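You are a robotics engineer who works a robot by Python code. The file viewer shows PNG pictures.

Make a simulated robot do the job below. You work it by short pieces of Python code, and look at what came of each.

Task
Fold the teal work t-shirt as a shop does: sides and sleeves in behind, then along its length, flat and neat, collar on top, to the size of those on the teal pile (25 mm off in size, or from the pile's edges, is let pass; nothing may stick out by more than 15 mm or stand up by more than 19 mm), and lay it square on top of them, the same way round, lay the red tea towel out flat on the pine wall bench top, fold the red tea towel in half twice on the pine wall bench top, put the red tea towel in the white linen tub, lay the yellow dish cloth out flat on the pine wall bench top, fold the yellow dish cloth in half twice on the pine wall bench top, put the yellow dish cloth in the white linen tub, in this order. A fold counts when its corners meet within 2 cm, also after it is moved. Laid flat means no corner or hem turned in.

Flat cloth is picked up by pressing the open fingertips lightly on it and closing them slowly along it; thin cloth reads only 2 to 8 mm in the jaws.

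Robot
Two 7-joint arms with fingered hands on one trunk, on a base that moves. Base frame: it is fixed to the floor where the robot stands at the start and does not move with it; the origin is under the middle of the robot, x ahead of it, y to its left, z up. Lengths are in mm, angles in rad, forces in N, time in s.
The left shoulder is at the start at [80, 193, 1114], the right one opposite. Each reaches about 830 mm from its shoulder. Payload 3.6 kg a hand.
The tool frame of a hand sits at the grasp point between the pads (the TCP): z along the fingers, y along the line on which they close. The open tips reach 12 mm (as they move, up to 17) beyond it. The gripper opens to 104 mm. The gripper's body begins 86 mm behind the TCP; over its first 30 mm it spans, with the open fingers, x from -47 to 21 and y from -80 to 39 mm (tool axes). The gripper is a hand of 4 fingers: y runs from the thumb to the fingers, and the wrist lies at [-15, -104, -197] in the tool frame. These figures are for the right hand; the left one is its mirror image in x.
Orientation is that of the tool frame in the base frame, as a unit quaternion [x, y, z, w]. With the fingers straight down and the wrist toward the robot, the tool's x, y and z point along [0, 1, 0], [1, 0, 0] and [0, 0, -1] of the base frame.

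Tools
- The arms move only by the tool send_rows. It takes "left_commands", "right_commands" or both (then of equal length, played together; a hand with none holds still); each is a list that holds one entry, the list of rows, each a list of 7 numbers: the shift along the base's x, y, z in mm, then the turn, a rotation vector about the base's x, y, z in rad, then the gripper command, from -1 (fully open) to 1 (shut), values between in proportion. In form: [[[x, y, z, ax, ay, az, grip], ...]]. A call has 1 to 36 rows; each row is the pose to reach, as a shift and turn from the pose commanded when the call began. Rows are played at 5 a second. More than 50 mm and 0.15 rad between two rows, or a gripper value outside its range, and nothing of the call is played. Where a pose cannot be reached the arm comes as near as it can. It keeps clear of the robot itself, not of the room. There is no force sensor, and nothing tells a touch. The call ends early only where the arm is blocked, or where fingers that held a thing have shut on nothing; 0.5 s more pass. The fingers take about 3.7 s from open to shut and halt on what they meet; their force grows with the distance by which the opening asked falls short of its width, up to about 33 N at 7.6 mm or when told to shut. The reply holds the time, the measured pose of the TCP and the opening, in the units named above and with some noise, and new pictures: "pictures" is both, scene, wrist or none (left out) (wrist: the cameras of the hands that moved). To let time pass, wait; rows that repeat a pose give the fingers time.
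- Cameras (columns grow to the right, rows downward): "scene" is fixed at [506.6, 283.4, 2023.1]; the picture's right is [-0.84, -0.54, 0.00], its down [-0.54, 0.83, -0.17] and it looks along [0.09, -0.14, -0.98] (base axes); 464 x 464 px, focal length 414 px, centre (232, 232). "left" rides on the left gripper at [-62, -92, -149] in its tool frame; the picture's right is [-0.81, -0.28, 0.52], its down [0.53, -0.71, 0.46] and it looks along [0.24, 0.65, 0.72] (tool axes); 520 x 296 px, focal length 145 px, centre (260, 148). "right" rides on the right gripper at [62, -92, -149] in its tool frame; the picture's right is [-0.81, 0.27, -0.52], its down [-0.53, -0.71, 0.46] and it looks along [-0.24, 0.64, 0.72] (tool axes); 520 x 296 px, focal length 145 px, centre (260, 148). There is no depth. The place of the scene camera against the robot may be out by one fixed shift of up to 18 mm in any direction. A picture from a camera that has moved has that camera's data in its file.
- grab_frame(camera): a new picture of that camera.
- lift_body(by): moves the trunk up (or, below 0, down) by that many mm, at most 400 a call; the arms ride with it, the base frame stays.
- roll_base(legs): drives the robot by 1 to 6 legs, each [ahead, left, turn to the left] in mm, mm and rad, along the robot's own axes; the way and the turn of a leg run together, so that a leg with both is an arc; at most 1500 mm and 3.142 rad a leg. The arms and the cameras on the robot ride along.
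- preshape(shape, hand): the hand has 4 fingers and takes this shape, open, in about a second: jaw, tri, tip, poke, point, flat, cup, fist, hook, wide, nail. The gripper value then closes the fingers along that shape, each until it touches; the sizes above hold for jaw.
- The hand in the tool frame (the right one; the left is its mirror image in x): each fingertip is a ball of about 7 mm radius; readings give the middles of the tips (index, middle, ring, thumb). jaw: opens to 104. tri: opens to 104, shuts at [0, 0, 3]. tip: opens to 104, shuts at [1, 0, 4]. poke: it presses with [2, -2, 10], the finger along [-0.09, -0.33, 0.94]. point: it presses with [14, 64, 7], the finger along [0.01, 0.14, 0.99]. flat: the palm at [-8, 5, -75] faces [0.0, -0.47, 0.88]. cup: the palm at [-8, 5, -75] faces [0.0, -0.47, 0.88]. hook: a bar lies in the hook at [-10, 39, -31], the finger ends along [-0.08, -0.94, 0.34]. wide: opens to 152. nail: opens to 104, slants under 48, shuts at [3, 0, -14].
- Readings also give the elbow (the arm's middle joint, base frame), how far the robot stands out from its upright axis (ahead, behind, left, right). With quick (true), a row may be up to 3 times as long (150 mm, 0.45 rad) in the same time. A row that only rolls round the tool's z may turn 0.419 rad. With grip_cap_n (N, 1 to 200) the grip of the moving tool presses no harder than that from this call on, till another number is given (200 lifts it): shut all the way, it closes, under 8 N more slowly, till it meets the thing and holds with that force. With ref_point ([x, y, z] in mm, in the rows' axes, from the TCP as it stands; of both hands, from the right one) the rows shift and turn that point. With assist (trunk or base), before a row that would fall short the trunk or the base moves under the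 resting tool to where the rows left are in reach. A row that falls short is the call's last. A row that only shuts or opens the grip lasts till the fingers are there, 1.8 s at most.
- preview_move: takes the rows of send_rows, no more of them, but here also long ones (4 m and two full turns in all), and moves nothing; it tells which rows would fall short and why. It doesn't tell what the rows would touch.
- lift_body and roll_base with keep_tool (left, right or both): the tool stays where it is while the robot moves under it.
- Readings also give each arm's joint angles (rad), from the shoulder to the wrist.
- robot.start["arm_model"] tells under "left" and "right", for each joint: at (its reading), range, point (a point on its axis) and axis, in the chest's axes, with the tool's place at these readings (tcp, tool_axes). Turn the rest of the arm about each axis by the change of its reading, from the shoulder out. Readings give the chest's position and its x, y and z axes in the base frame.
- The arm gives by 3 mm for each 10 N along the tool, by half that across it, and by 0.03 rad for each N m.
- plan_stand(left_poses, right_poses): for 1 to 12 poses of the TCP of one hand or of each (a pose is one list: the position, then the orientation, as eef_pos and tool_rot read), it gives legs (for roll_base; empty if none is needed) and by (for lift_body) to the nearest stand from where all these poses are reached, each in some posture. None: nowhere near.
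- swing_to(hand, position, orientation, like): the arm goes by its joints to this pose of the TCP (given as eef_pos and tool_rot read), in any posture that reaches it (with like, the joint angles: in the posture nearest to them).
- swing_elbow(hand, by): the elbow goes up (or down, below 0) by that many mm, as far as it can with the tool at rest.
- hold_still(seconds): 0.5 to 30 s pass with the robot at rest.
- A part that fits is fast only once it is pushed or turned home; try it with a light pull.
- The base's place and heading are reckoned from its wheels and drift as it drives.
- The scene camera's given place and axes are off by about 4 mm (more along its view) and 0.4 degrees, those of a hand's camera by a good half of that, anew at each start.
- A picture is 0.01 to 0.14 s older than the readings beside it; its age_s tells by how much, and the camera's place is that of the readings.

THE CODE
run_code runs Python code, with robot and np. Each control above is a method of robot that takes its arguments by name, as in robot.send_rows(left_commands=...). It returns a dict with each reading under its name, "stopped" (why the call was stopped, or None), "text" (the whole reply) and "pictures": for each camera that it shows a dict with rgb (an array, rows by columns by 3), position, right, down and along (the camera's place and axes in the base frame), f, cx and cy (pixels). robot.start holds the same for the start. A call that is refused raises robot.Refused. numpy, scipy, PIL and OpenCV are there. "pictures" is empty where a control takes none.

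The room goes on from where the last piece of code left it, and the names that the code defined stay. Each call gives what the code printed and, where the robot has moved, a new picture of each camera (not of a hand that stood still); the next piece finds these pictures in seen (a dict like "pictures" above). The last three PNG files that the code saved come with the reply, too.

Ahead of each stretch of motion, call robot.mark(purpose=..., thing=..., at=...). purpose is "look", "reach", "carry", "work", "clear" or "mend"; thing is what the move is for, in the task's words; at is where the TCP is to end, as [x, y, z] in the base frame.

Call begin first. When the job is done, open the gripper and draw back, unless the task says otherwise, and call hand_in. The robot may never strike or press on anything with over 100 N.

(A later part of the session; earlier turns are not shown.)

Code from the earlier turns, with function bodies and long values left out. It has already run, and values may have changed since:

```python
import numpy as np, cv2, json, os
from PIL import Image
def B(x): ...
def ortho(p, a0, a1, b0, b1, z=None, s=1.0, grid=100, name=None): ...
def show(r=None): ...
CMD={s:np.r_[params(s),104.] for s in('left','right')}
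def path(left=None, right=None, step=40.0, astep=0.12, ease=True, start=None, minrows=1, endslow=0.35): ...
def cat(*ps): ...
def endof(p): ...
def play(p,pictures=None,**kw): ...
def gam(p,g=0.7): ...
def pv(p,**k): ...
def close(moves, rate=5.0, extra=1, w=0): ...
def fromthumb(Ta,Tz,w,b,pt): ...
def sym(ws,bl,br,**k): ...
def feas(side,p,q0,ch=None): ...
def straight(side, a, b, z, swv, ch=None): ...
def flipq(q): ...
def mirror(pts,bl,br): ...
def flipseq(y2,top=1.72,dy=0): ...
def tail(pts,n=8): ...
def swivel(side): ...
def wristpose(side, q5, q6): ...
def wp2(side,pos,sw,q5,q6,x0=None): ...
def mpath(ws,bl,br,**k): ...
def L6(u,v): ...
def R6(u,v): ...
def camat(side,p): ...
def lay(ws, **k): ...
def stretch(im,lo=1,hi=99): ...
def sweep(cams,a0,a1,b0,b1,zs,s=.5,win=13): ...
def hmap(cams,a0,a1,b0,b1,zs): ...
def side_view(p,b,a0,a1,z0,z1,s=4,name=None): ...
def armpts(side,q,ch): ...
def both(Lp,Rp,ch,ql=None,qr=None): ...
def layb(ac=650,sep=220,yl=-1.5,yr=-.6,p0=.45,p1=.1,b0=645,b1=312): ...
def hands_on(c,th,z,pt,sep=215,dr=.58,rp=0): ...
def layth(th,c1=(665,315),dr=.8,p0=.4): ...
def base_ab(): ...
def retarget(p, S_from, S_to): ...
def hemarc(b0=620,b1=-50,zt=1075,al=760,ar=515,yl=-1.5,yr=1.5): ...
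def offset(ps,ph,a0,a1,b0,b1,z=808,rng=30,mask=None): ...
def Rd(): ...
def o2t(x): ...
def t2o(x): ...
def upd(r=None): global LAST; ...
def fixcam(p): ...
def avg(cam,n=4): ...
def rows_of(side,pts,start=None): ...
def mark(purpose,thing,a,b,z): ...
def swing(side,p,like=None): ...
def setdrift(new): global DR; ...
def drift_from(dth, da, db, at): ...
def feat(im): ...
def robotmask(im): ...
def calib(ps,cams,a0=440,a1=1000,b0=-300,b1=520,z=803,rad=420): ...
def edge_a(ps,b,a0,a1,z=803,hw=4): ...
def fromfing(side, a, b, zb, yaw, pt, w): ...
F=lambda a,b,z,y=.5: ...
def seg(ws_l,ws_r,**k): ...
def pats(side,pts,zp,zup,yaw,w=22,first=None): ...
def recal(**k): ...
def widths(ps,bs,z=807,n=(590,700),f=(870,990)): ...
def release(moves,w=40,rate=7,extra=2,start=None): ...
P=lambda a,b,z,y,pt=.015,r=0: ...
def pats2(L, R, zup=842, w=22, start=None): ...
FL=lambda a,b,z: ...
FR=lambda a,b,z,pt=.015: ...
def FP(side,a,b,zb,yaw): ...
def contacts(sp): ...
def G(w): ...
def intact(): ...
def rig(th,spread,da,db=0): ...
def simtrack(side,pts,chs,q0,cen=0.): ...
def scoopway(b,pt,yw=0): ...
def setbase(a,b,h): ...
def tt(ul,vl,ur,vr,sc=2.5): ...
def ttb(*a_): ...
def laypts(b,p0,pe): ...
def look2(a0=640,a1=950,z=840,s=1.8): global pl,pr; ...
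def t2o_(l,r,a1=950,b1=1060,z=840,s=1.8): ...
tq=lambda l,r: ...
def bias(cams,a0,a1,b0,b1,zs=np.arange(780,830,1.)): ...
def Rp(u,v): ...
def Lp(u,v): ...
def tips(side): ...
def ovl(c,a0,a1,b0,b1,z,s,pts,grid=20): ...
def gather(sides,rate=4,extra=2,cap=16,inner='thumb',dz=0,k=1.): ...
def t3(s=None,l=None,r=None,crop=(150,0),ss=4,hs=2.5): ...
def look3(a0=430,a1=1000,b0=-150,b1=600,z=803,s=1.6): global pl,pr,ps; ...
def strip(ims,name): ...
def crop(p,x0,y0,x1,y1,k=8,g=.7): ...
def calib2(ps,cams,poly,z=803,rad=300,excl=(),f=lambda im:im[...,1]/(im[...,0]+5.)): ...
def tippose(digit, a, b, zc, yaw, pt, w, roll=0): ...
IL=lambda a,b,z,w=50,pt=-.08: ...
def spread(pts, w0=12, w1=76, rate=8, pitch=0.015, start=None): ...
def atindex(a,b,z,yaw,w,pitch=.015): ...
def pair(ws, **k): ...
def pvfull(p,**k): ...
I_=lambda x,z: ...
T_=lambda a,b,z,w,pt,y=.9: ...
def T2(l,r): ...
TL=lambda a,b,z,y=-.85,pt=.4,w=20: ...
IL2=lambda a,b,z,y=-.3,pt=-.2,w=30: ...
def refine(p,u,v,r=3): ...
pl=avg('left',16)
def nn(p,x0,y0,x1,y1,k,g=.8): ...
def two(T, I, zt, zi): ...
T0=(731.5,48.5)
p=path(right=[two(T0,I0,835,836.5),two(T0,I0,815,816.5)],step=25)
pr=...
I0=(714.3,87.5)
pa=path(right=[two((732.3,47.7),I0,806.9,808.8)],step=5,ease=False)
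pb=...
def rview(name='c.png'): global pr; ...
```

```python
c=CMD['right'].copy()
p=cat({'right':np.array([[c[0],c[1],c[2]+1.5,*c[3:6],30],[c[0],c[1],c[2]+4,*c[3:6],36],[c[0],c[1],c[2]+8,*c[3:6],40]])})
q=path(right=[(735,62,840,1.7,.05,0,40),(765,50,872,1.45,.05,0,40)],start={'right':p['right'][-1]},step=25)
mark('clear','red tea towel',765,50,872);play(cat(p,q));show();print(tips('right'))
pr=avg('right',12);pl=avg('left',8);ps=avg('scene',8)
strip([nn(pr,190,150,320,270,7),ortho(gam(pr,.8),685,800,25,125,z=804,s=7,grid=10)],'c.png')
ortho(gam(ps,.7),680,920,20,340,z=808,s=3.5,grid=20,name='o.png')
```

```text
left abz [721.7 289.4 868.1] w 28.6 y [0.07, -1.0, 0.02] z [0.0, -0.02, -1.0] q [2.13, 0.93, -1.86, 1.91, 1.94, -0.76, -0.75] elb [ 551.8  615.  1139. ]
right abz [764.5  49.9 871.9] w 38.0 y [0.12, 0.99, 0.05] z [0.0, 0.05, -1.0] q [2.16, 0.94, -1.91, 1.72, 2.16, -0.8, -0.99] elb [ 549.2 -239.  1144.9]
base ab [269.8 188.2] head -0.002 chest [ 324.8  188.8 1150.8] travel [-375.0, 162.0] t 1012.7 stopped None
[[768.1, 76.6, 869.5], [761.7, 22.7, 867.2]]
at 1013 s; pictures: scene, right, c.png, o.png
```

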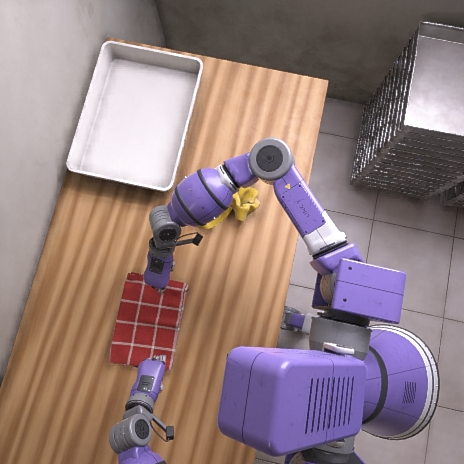

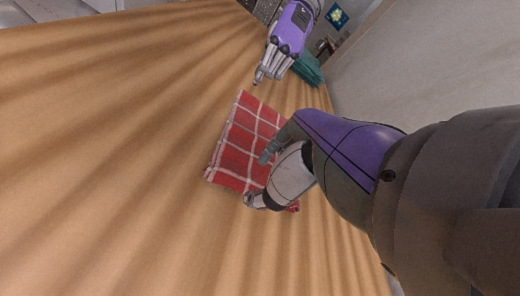

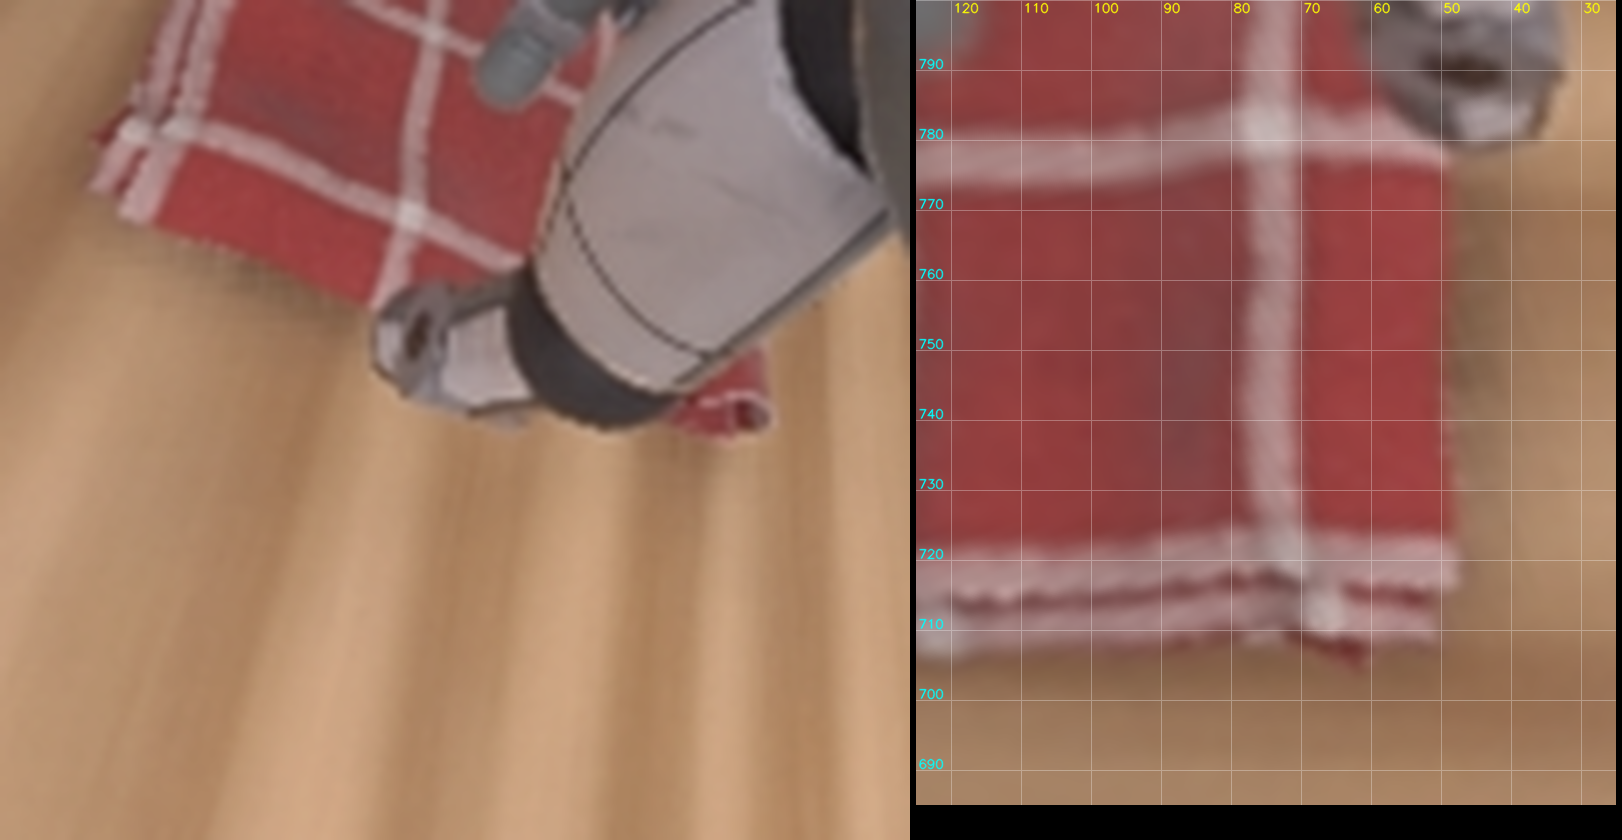

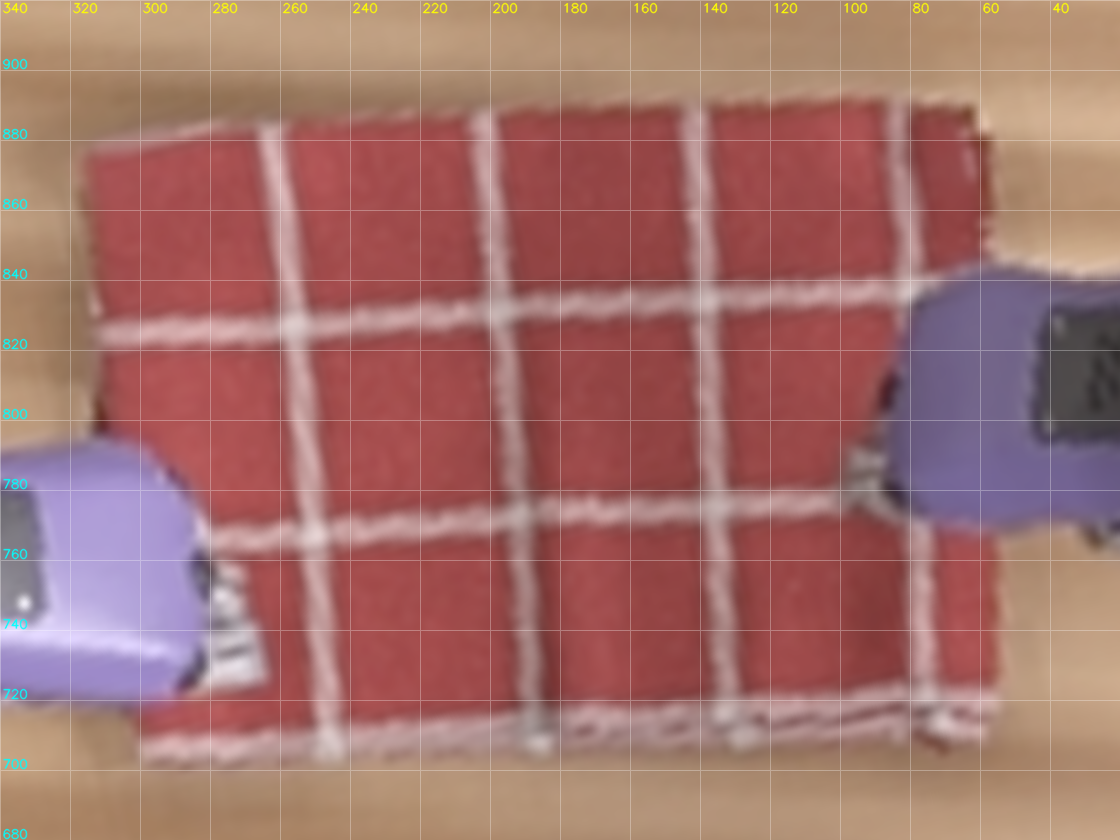

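```python
pr=avg('right',16);pl=avg('left',16)
strip([nn(pr,197,140,237,195,14),nn(pl,235,98,270,128,18)],'c.png')
strip([nn(pl,195,160,305,245,8),ortho(gam(pl,.8),680,900,240,350,z=805,s=4,grid=10)],'d.png')
print(B(pl['position']),B(pr['position']))
```

```text
[ 652.3  379.4 1014.6] [ 691.2  -42.6 1016. ]
at 1013 s; pictures: c.png, d.png
```

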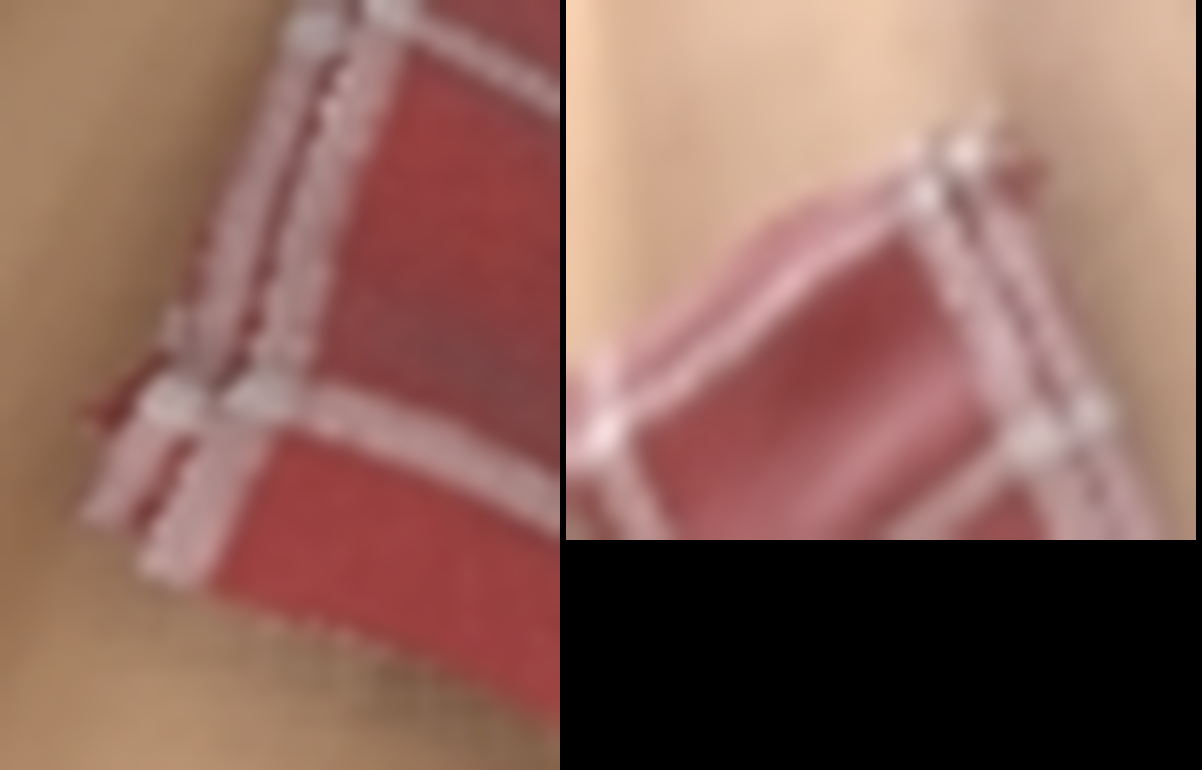

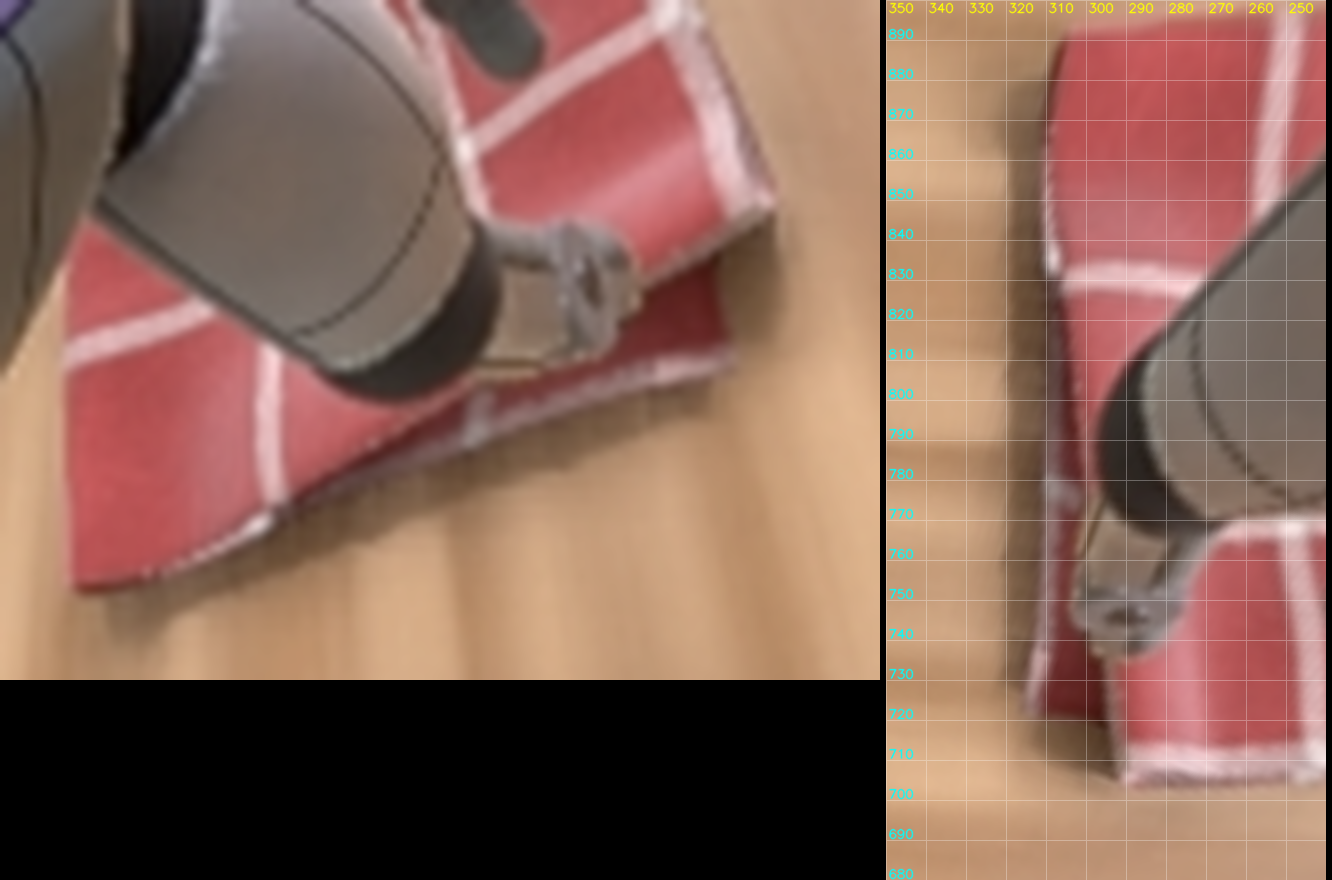

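```python
T0=(709,283);I0=(709.5,247)
g=two(T0,I0,807.9,807.9)
p=path(left=[two(T0,I0,826,826),g],step=22)
print(np.round(g,2),pv(p))
mark('mend','red tea towel',*g[:3]);play(p);print(tips('left'))
play(close({'left':{}},rate=4.4,extra=2),grip_cap_n=10);print(tips('left'))
play(path(left=[dict(z=822)],step=8));show()
def lview(name='c.png'):
    global pl,pr,ps
    pl=avg('left',10);pr=avg('right',10);ps=avg('scene',8)
    strip([nn(pl,190,130,320,270,5),nn(pr,190,70,320,220,5)],name)
    ortho(gam(ps,.7),680,920,20,340,z=808,s=3.5,grid=20,name='o.png')
lview()
```

```text
[709.3 264.4 811.2  -1.6   0.    0.   22. ] 5 rows: every row is in reach
[[707.8, 248.9, 811.6], [708.8, 277.1, 811.3]]
[[705.9, 258.9, 810.6], [708.8, 268.6, 811.7]]
left abz [709.1 264.2 822.2] w 0.8 y [0.02, -1.0, 0.02] z [-0.0, -0.02, -1.0] q [2.05, 0.85, -1.92, 1.89, 1.89, -0.67, -0.77] elb [ 569.5  595.9 1120. ]
right abz [764.6  49.9 872.2] w 38.0 y [0.12, 0.99, 0.05] z [0.01, 0.05, -1.0] q [2.16, 0.93, -1.9, 1.72, 2.16, -0.8, -0.99] elb [ 549.2 -239.  1144.9]
base ab [269.8 188.2] head -0.002 chest [ 324.8  188.8 1151.2] travel [-375.0, 162.0] t 1017.3 stopped None
at 1017 s; pictures: scene, left, c.png, o.png
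```

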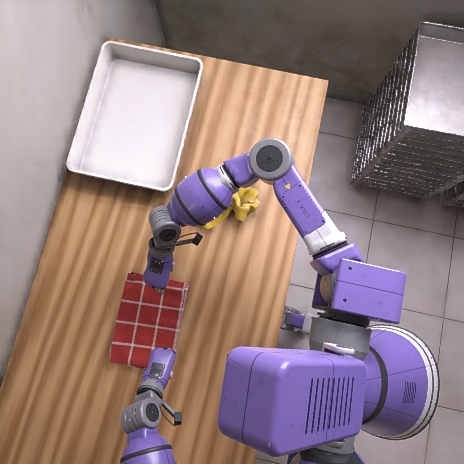

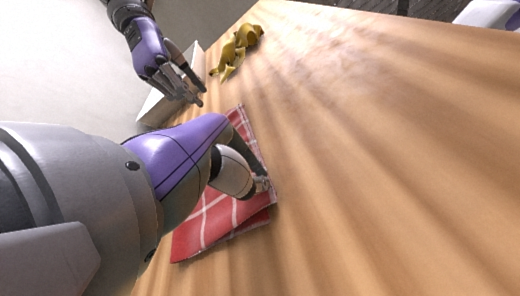

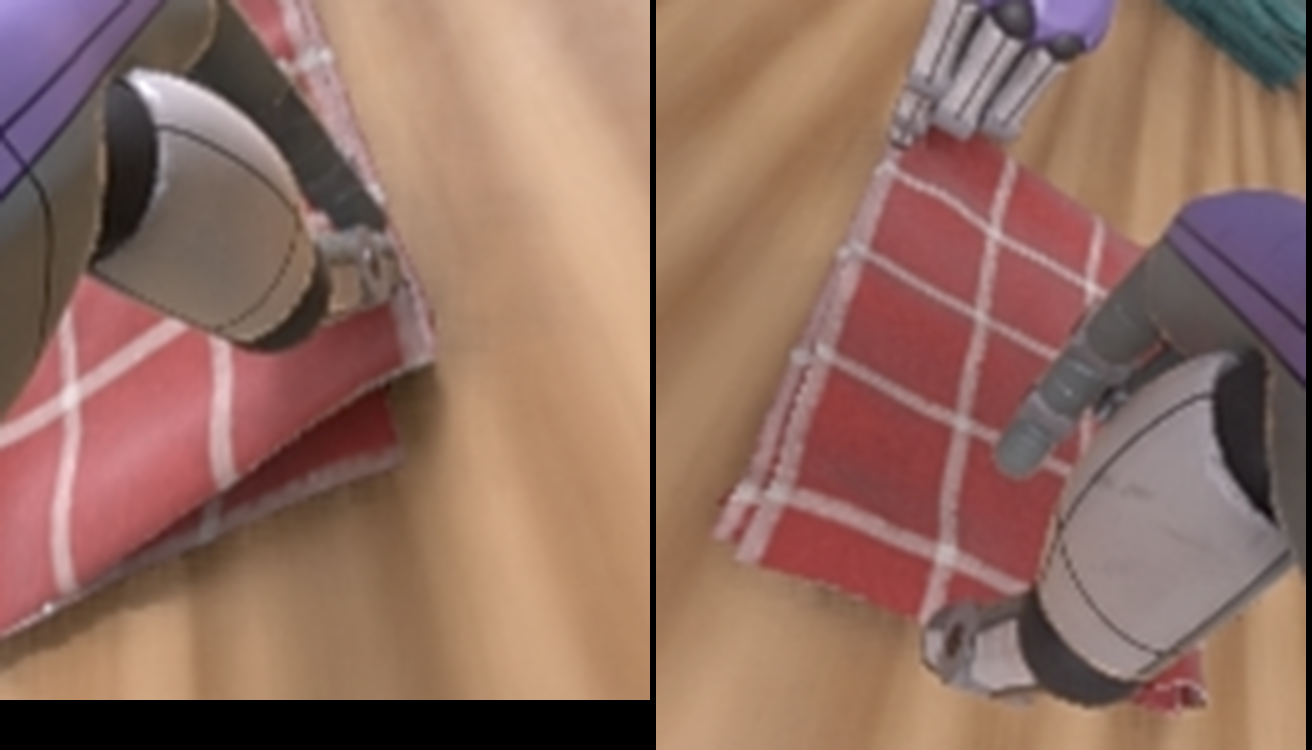

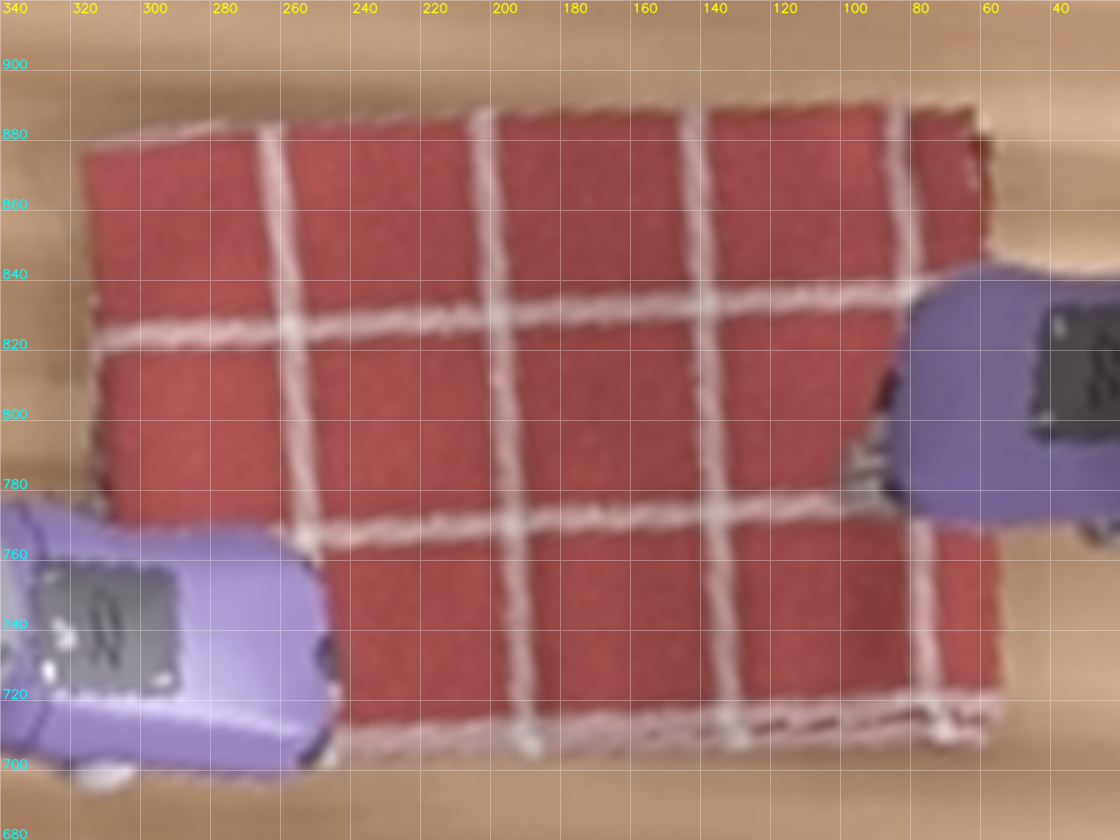

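```python
p=path(left=[dict(a=709,b=272,z=816),dict(z=812.3)],step=6)
q=path(left=[dict(a=711.5,b=282),dict(a=715.5,b=290)],step=5,start=endof(p))
u=path(left=[dict(z=830),dict(a=740,b=305,z=868,yaw=-1.3,w=40)],step=22,start=endof(q))
mark('mend','red tea towel',715.5,290,812);play(cat(p,q));print(tips('left'))
mark('clear','red tea towel',740,305,868);play(u);show()
pr=avg('right',12);pl=avg('left',12);ps=avg('scene',8)
strip([ortho(gam(pl,.8),685,800,240,340,z=806,s=7,grid=10),ortho(gam(pr,.8),685,800,25,125,z=804,s=7,grid=10)],'c.png')
ortho(gam(ps,.7),680,920,20,340,z=808,s=3.5,grid=20,name='o.png');print(B(pl['position']))
```

```text
STOPPED stopped in row 1 (left hand): the held thing left the tool; the commanded pose is now the measured one
time_s: 1017.7
left_eef_pos: [594.2, 447.1, 821.4]
left_tool_rot: [0.991, 0.136, 0.001, 0.01]
left_gripper_width: 0.0
left_shape: tip
left_fingertips: [[-2.3, 2.3, 2.9], [8.1, -4.0, -49.3], [24.9, -6.9, -56.7], [0.0, -8.1, 3.5]]
left_joint angles: [2.044, 0.848, -1.913, 1.888, 1.888, -0.668, -0.771]
left_elbow: [375.0, 733.0, 1120.0]
right_eef_pos: [702.5, 252.9, 872.2]
right_tool_rot: [-0.069, 0.997, 0.025, -0.002]
right_gripper_width: 38.0
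right_shape: tip
right_fingertips: [[-0.4, 26.8, 3.8], [-8.4, -3.8, -47.3], [-24.5, -6.8, -55.0], [-0.5, -27.5, 3.3]]
right_joint angles: [2.161, 0.934, -1.904, 1.721, 2.159, -0.801, -0.988]
right_elbow: [567.0, -81.0, 1144.9]
left joints allow a turn about the tool's z of: [2.793, -0.175]
trunk travel left (down, up): [-375.0, 162.0]
robot x, y, heading: [188.8, 261.8, 0.253]
stands out: [550.0, 270.0, 480.0, 500.0]
chest position: [241.9, 276.4, 1151.2]
chest axes: [[0.8375, 0.2166, -0.5017], [-0.2504, 0.9682, 0.0], [0.4857, 0.1256, 0.865]]
stopped in row 1 (left hand): the held thing left the tool; the commanded pose is now the measured one
[[706.5, 262.8, 818.5], [708.7, 273.2, 817.7]]
left abz [740.1 305.3 867.9] w 36.4 y [0.27, -0.96, 0.03] z [0.01, -0.03, -1.0] q [2.17, 0.97, -1.92, 1.92, 1.86, -0.68, -0.55] elb [ 542.4  622.6 1145. ]
right abz [764.6  49.9 872.2] w 38.0 y [0.12, 0.99, 0.05] z [0.01, 0.05, -1.0] q [2.16, 0.94, -1.9, 1.72, 2.16, -0.8, -0.99] elb [ 549.2 -239.  1144.9]
base ab [269.8 188.2] head -0.002 chest [ 324.9  188.9 1150.8] travel [-375.0, 162.0] t 1019.4 stopped None
[ 654.5  381.2 1013.9]
at 1019 s; pictures: scene, left, c.png, o.png
```

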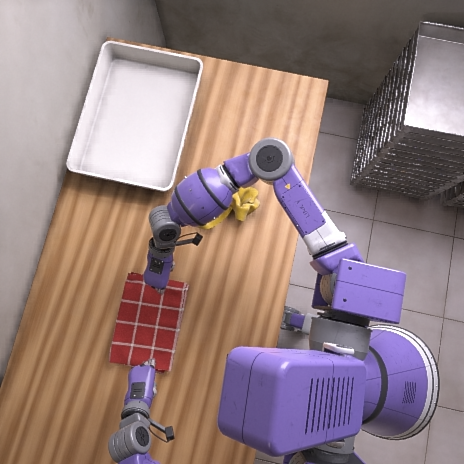

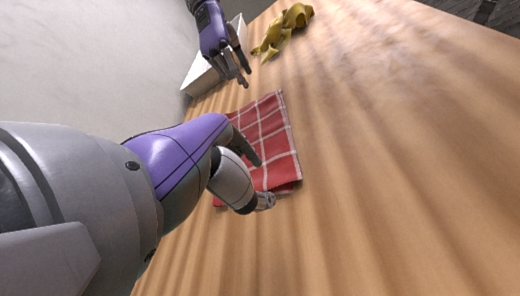

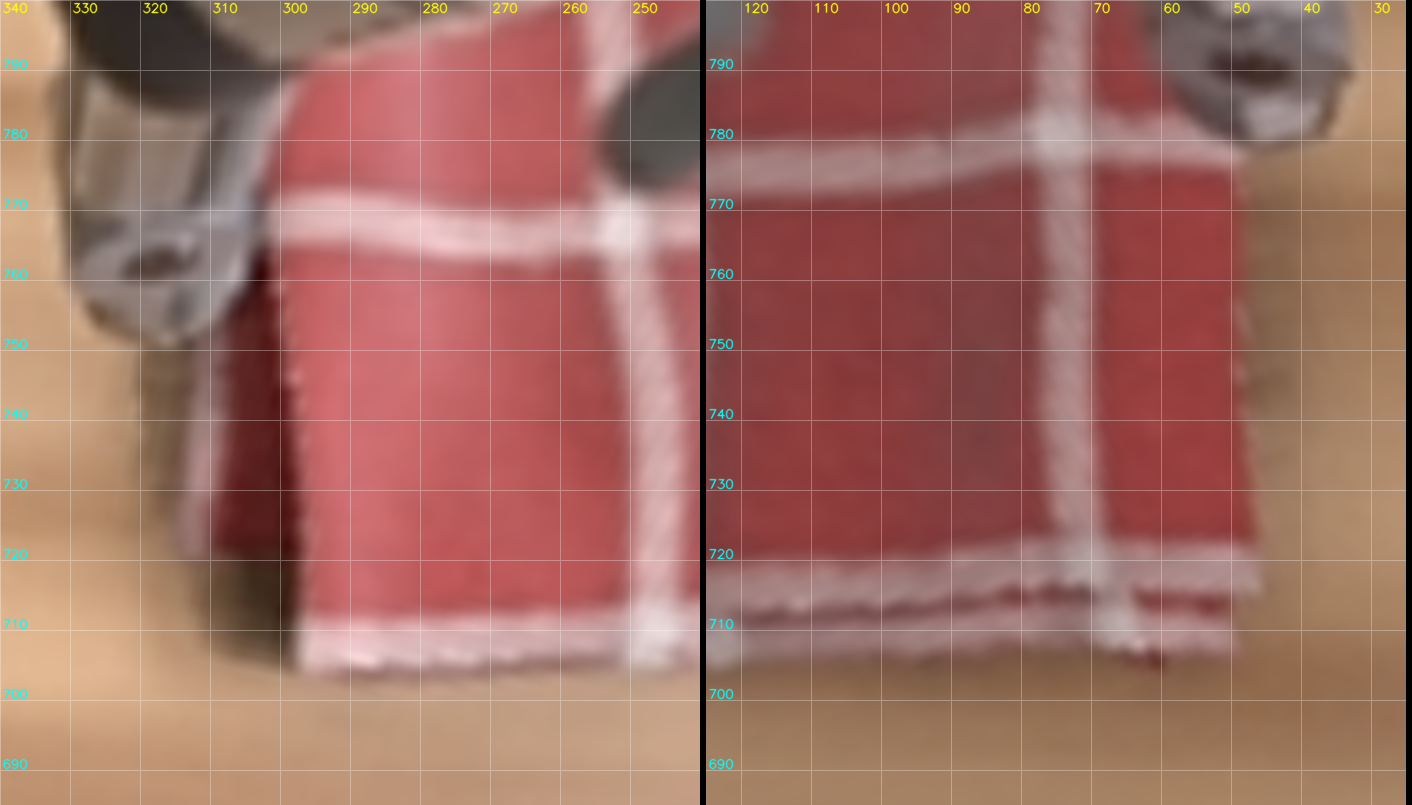

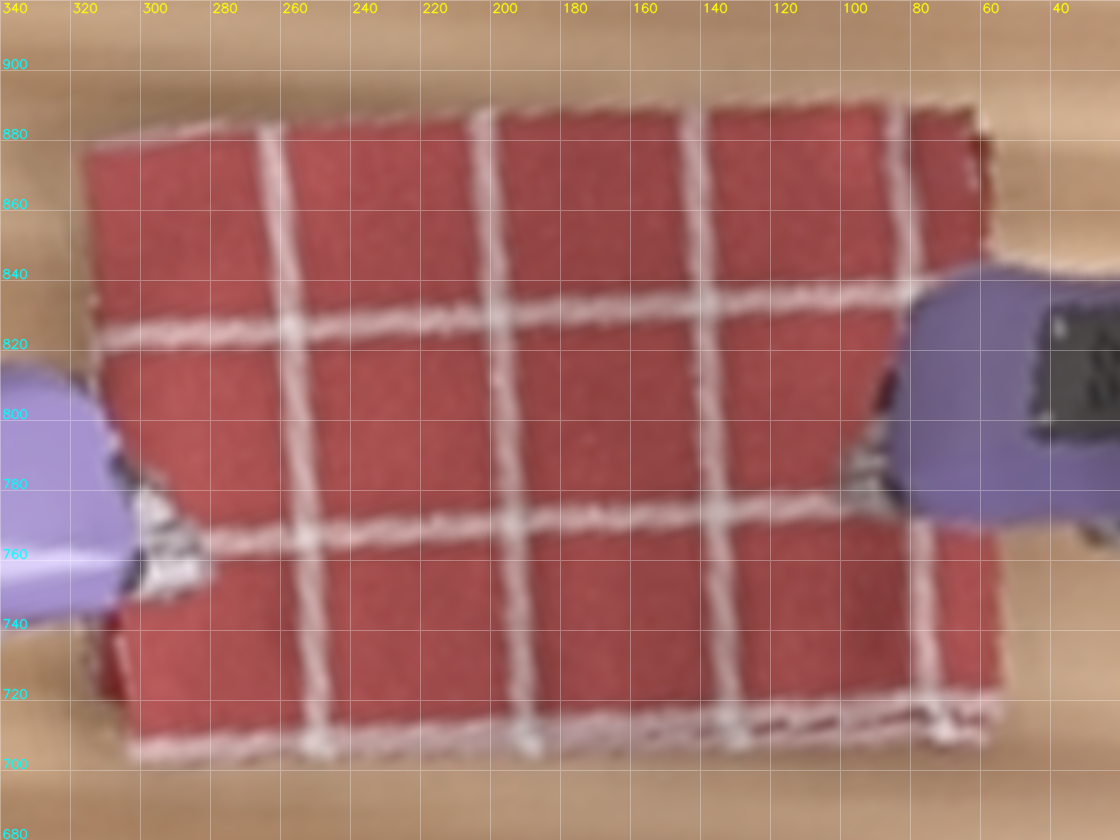

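```python
T0=(709,292);I0=(709.5,236)
g=two(T0,I0,808.6,808.6)
p=path(left=[two(T0,I0,845,845),two(T0,I0,822,822),g],step=22)
p['left'][:,6]=g[6]
print(np.round(g,2),pv(p))
mark('mend','red tea towel',*g[:3]);play(p);print(tips('left'))
play(close({'left':dict(b=g[1]-5)},rate=4.4,extra=2),grip_cap_n=10);print(tips('left'));show()
lview()
```

```text
[709.3 263.4 811.9  -1.6   0.    0.   42. ] 6 rows: every row is in reach
[[709.5, 235.2, 809.8], [710.0, 291.5, 811.9]]
[[708.0, 249.8, 810.0], [708.8, 267.8, 812.1]]
left abz [709.6 258.7 813.4] w 11.4 y [0.01, -1.0, 0.02] z [0.0, -0.02, -1.0] q [2.03, 0.82, -1.92, 1.87, 1.87, -0.65, -0.77] elb [ 574.3  590.5 1115. ]
right abz [764.4  50.  872.2] w 38.0 y [0.12, 0.99, 0.05] z [0.01, 0.05, -1.0] q [2.16, 0.93, -1.9, 1.72, 2.16, -0.8, -0.99] elb [ 549.2 -239.  1144.9]
base ab [269.8 188.2] head -0.002 chest [ 324.6  188.8 1151.2] travel [-375.0, 162.0] t 1024.5 stopped None
at 1025 s; pictures: scene, left, c.png, o.png
```

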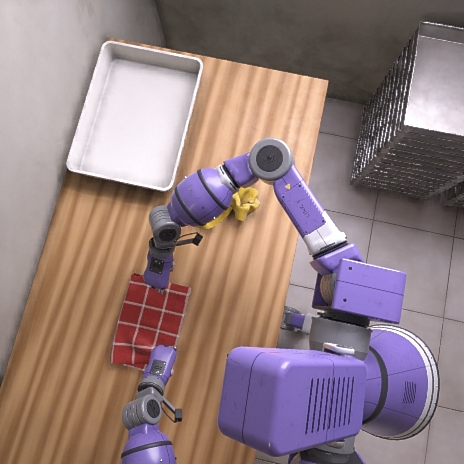

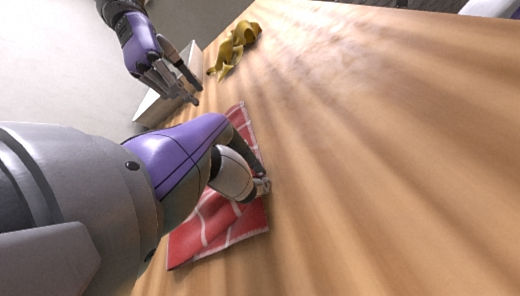

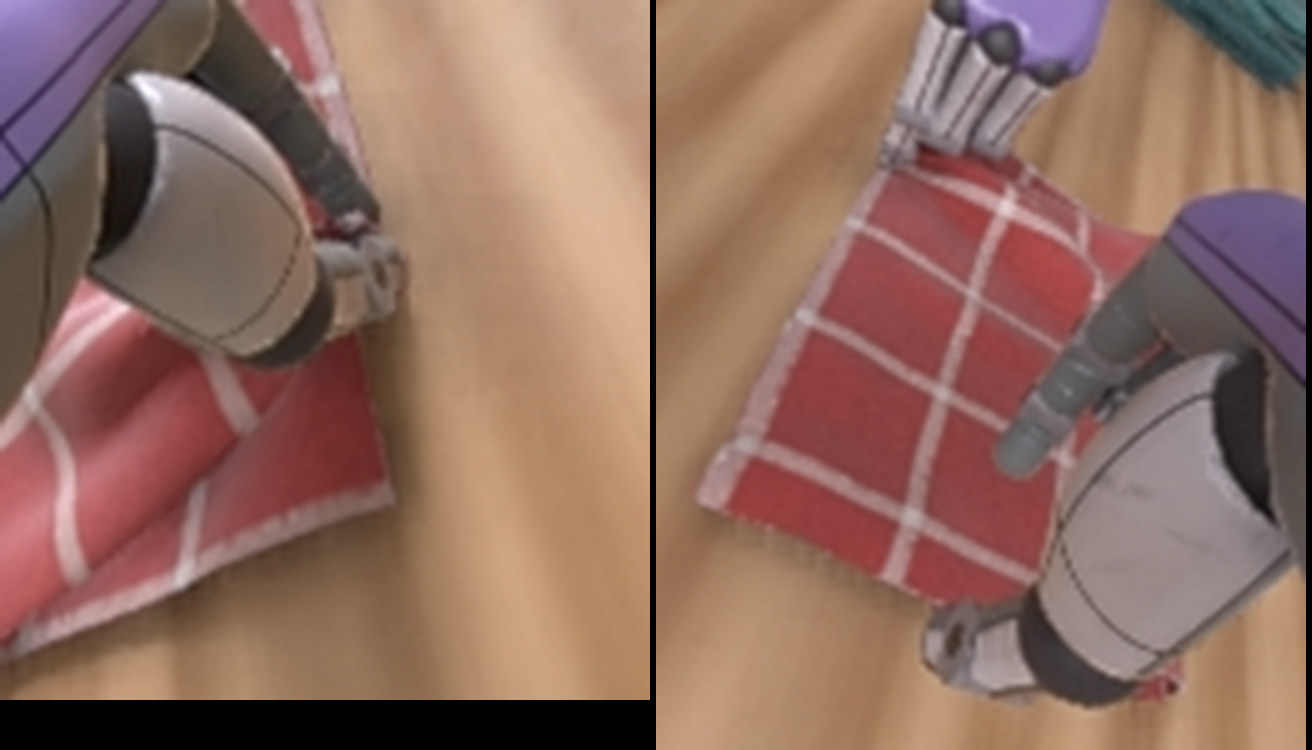

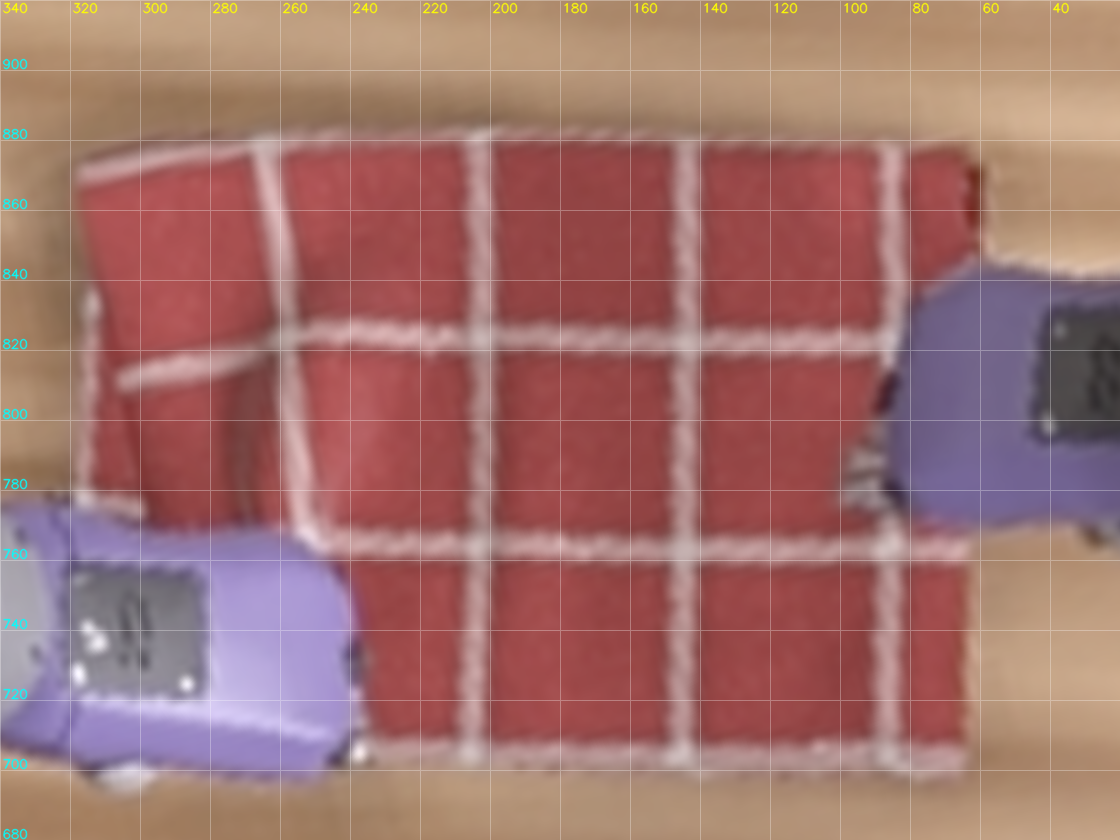

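```python
mark('mend','red tea towel',730,258,826)
play(path(left=[dict(a=714,z=828),dict(a=731,z=830)],step=8));show()
lview()
strip([ortho(gam(pl,.8),685,830,230,340,z=804,s=5,grid=10),ortho(gam(pr,.8),680,830,25,165,z=804,s=5,grid=10)],'d.png')
```

```text
left abz [731.2 258.  829.9] w 10.9 y [0.01, -1.0, 0.02] z [0.0, -0.02, -1.0] q [2.03, 0.8, -1.86, 1.8, 1.94, -0.72, -0.82] elb [ 580.1  584.9 1118. ]
right abz [764.6  49.9 872.2] w 38.0 y [0.12, 0.99, 0.05] z [0.01, 0.05, -1.0] q [2.16, 0.93, -1.9, 1.72, 2.16, -0.8, -0.99] elb [ 549.2 -239.  1144.9]
base ab [269.8 188.2] head -0.002 chest [ 324.8  188.8 1151.2] travel [-375.0, 162.0] t 1026.1 stopped None
at 1026 s; pictures: scene, left, c.png, o.png, d.png
```

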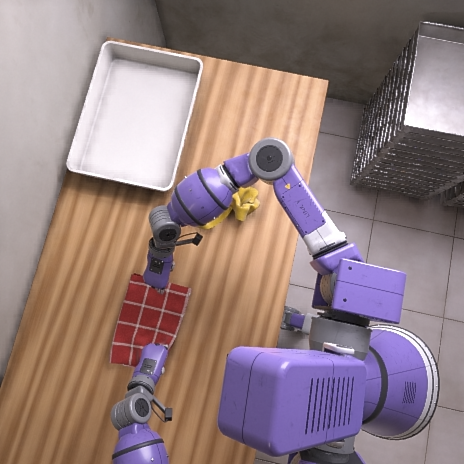

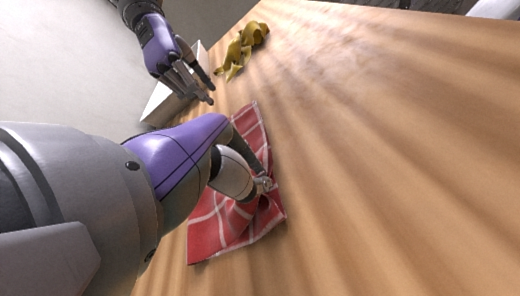

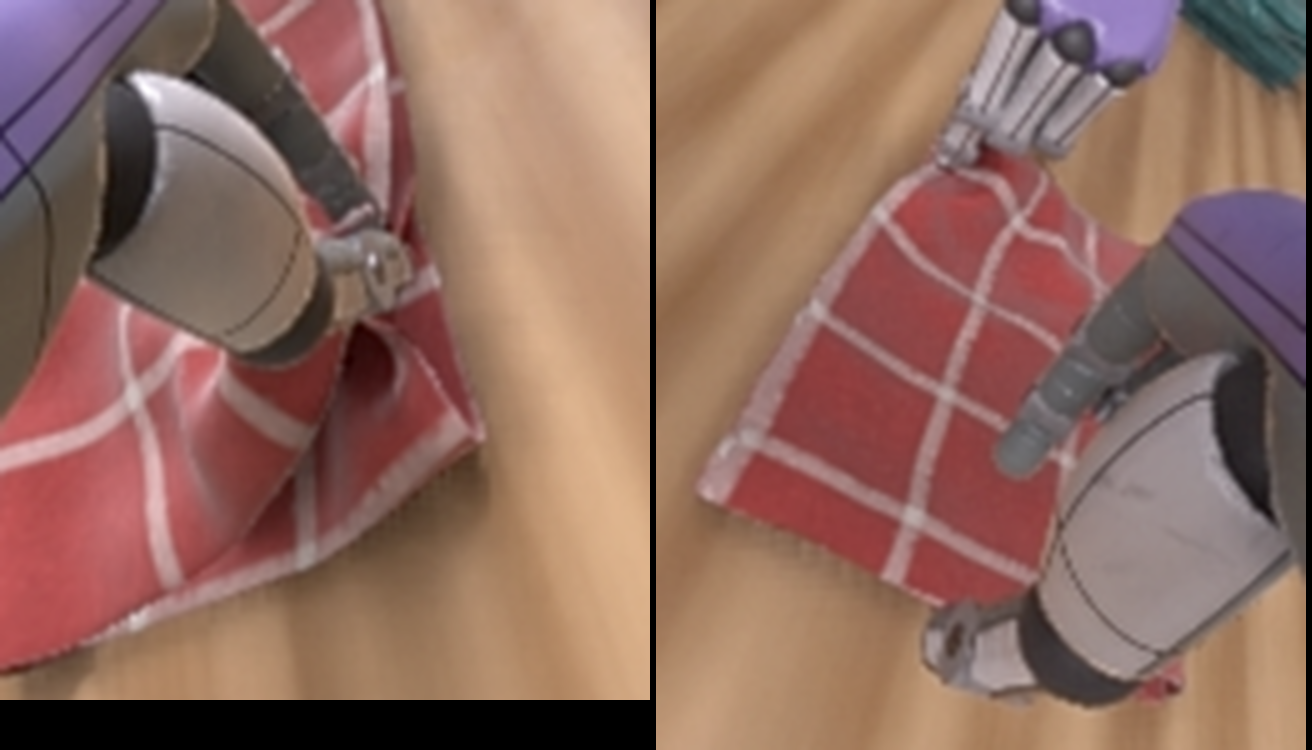

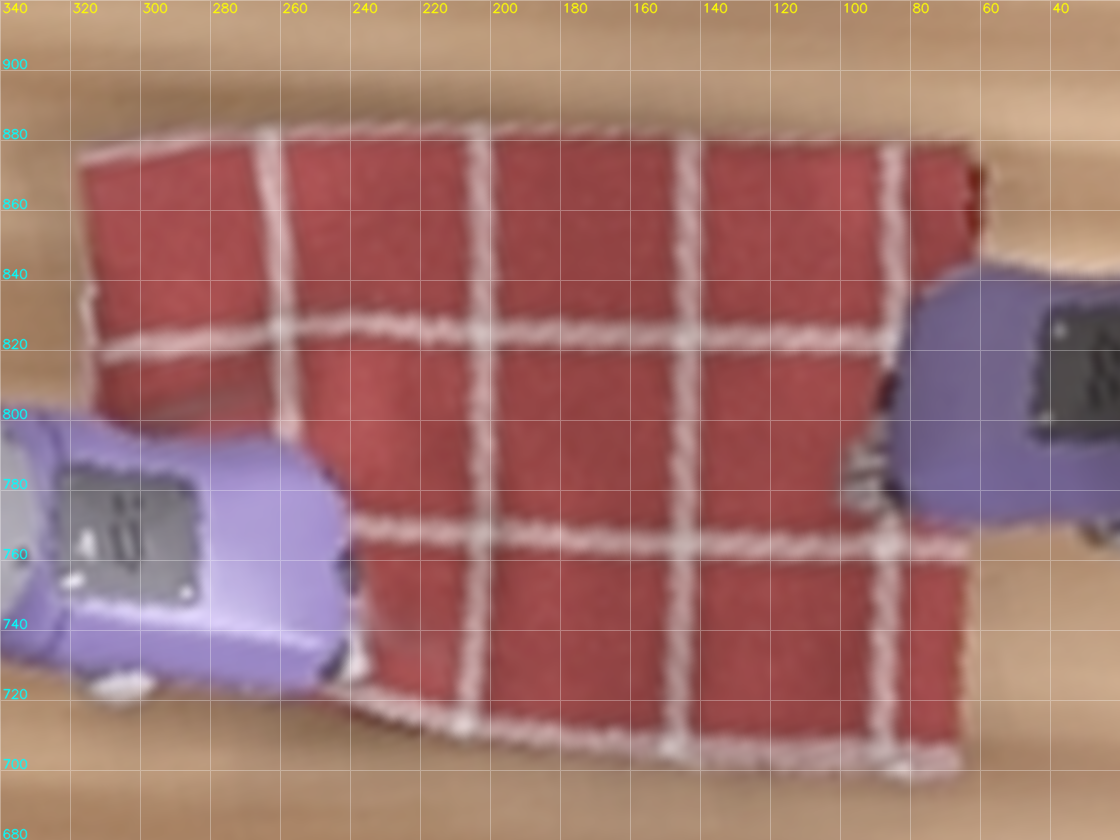

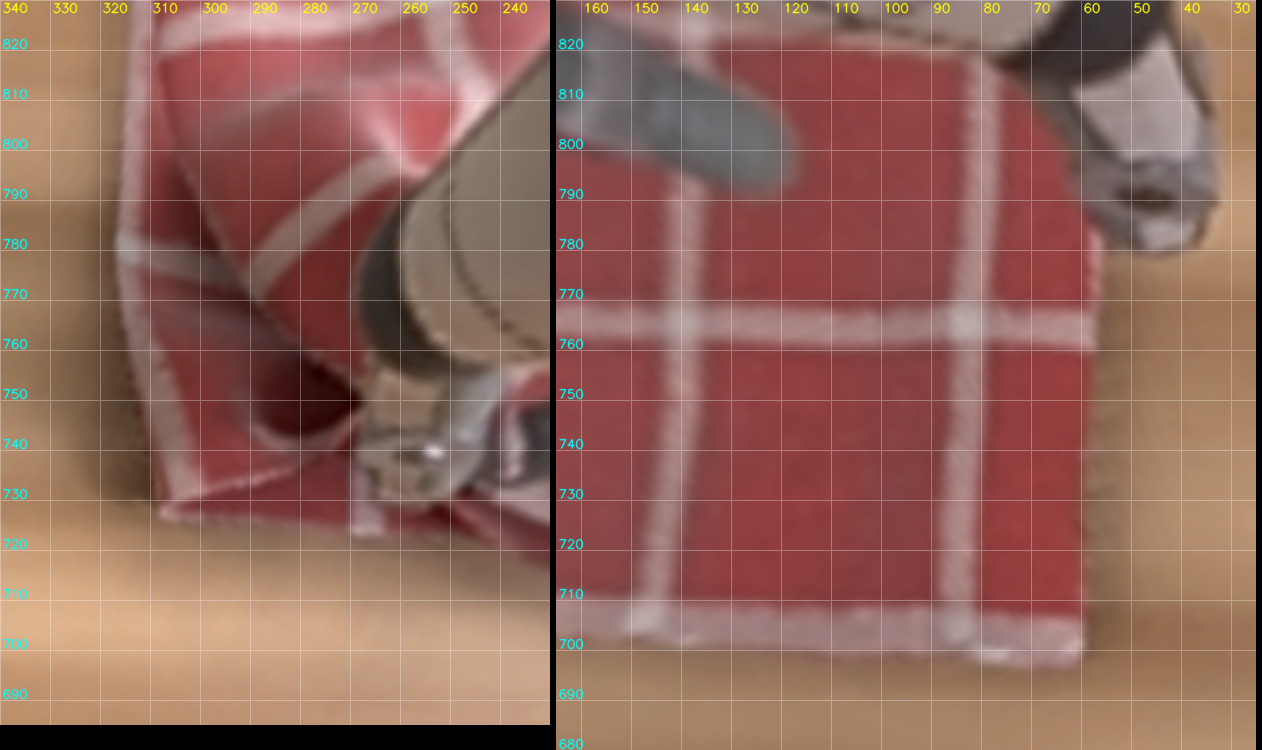

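```python
p=path(left=[dict(a=729,z=816)],step=8)
e=endof(p)
q=release({'left':dict(b=e['left'][1]+20,z=816)},w=44,rate=6.3,extra=2,start=e)
u=path(left=[dict(z=835),dict(a=760,b=305,z=872,yaw=-1.35)],step=22,start=endof(q))
mark('mend','red tea towel',729,278,816);play(cat(p,q));print(tips('left'))
mark('clear','red tea towel',760,305,872);play(u);show()
lview()
strip([ortho(gam(pl,.8),685,830,230,340,z=805,s=5,grid=10),ortho(gam(pr,.8),680,830,25,165,z=804,s=5,grid=10)],'d.png');print(B(pl['position']))
```

```text
[[728.4, 258.1, 814.4], [727.2, 292.5, 814.9]]
left abz [760.1 305.4 872.3] w 43.7 y [0.22, -0.98, 0.02] z [0.01, -0.02, -1.0] q [2.15, 0.92, -1.87, 1.81, 1.95, -0.74, -0.69] elb [ 554.2  612.3 1143. ]
right abz [764.6  50.  872.1] w 38.0 y [0.12, 0.99, 0.05] z [0.01, 0.05, -1.0] q [2.16, 0.94, -1.9, 1.72, 2.16, -0.8, -0.99] elb [ 549.2 -239.  1144. ]
base ab [269.8 188.2] head -0.002 chest [ 325.   188.8 1150.3] travel [-375.0, 162.0] t 1030.8 stopped None
[ 678.4  384.4 1018.9]
at 1031 s; pictures: scene, left, c.png, o.png, d.png
```

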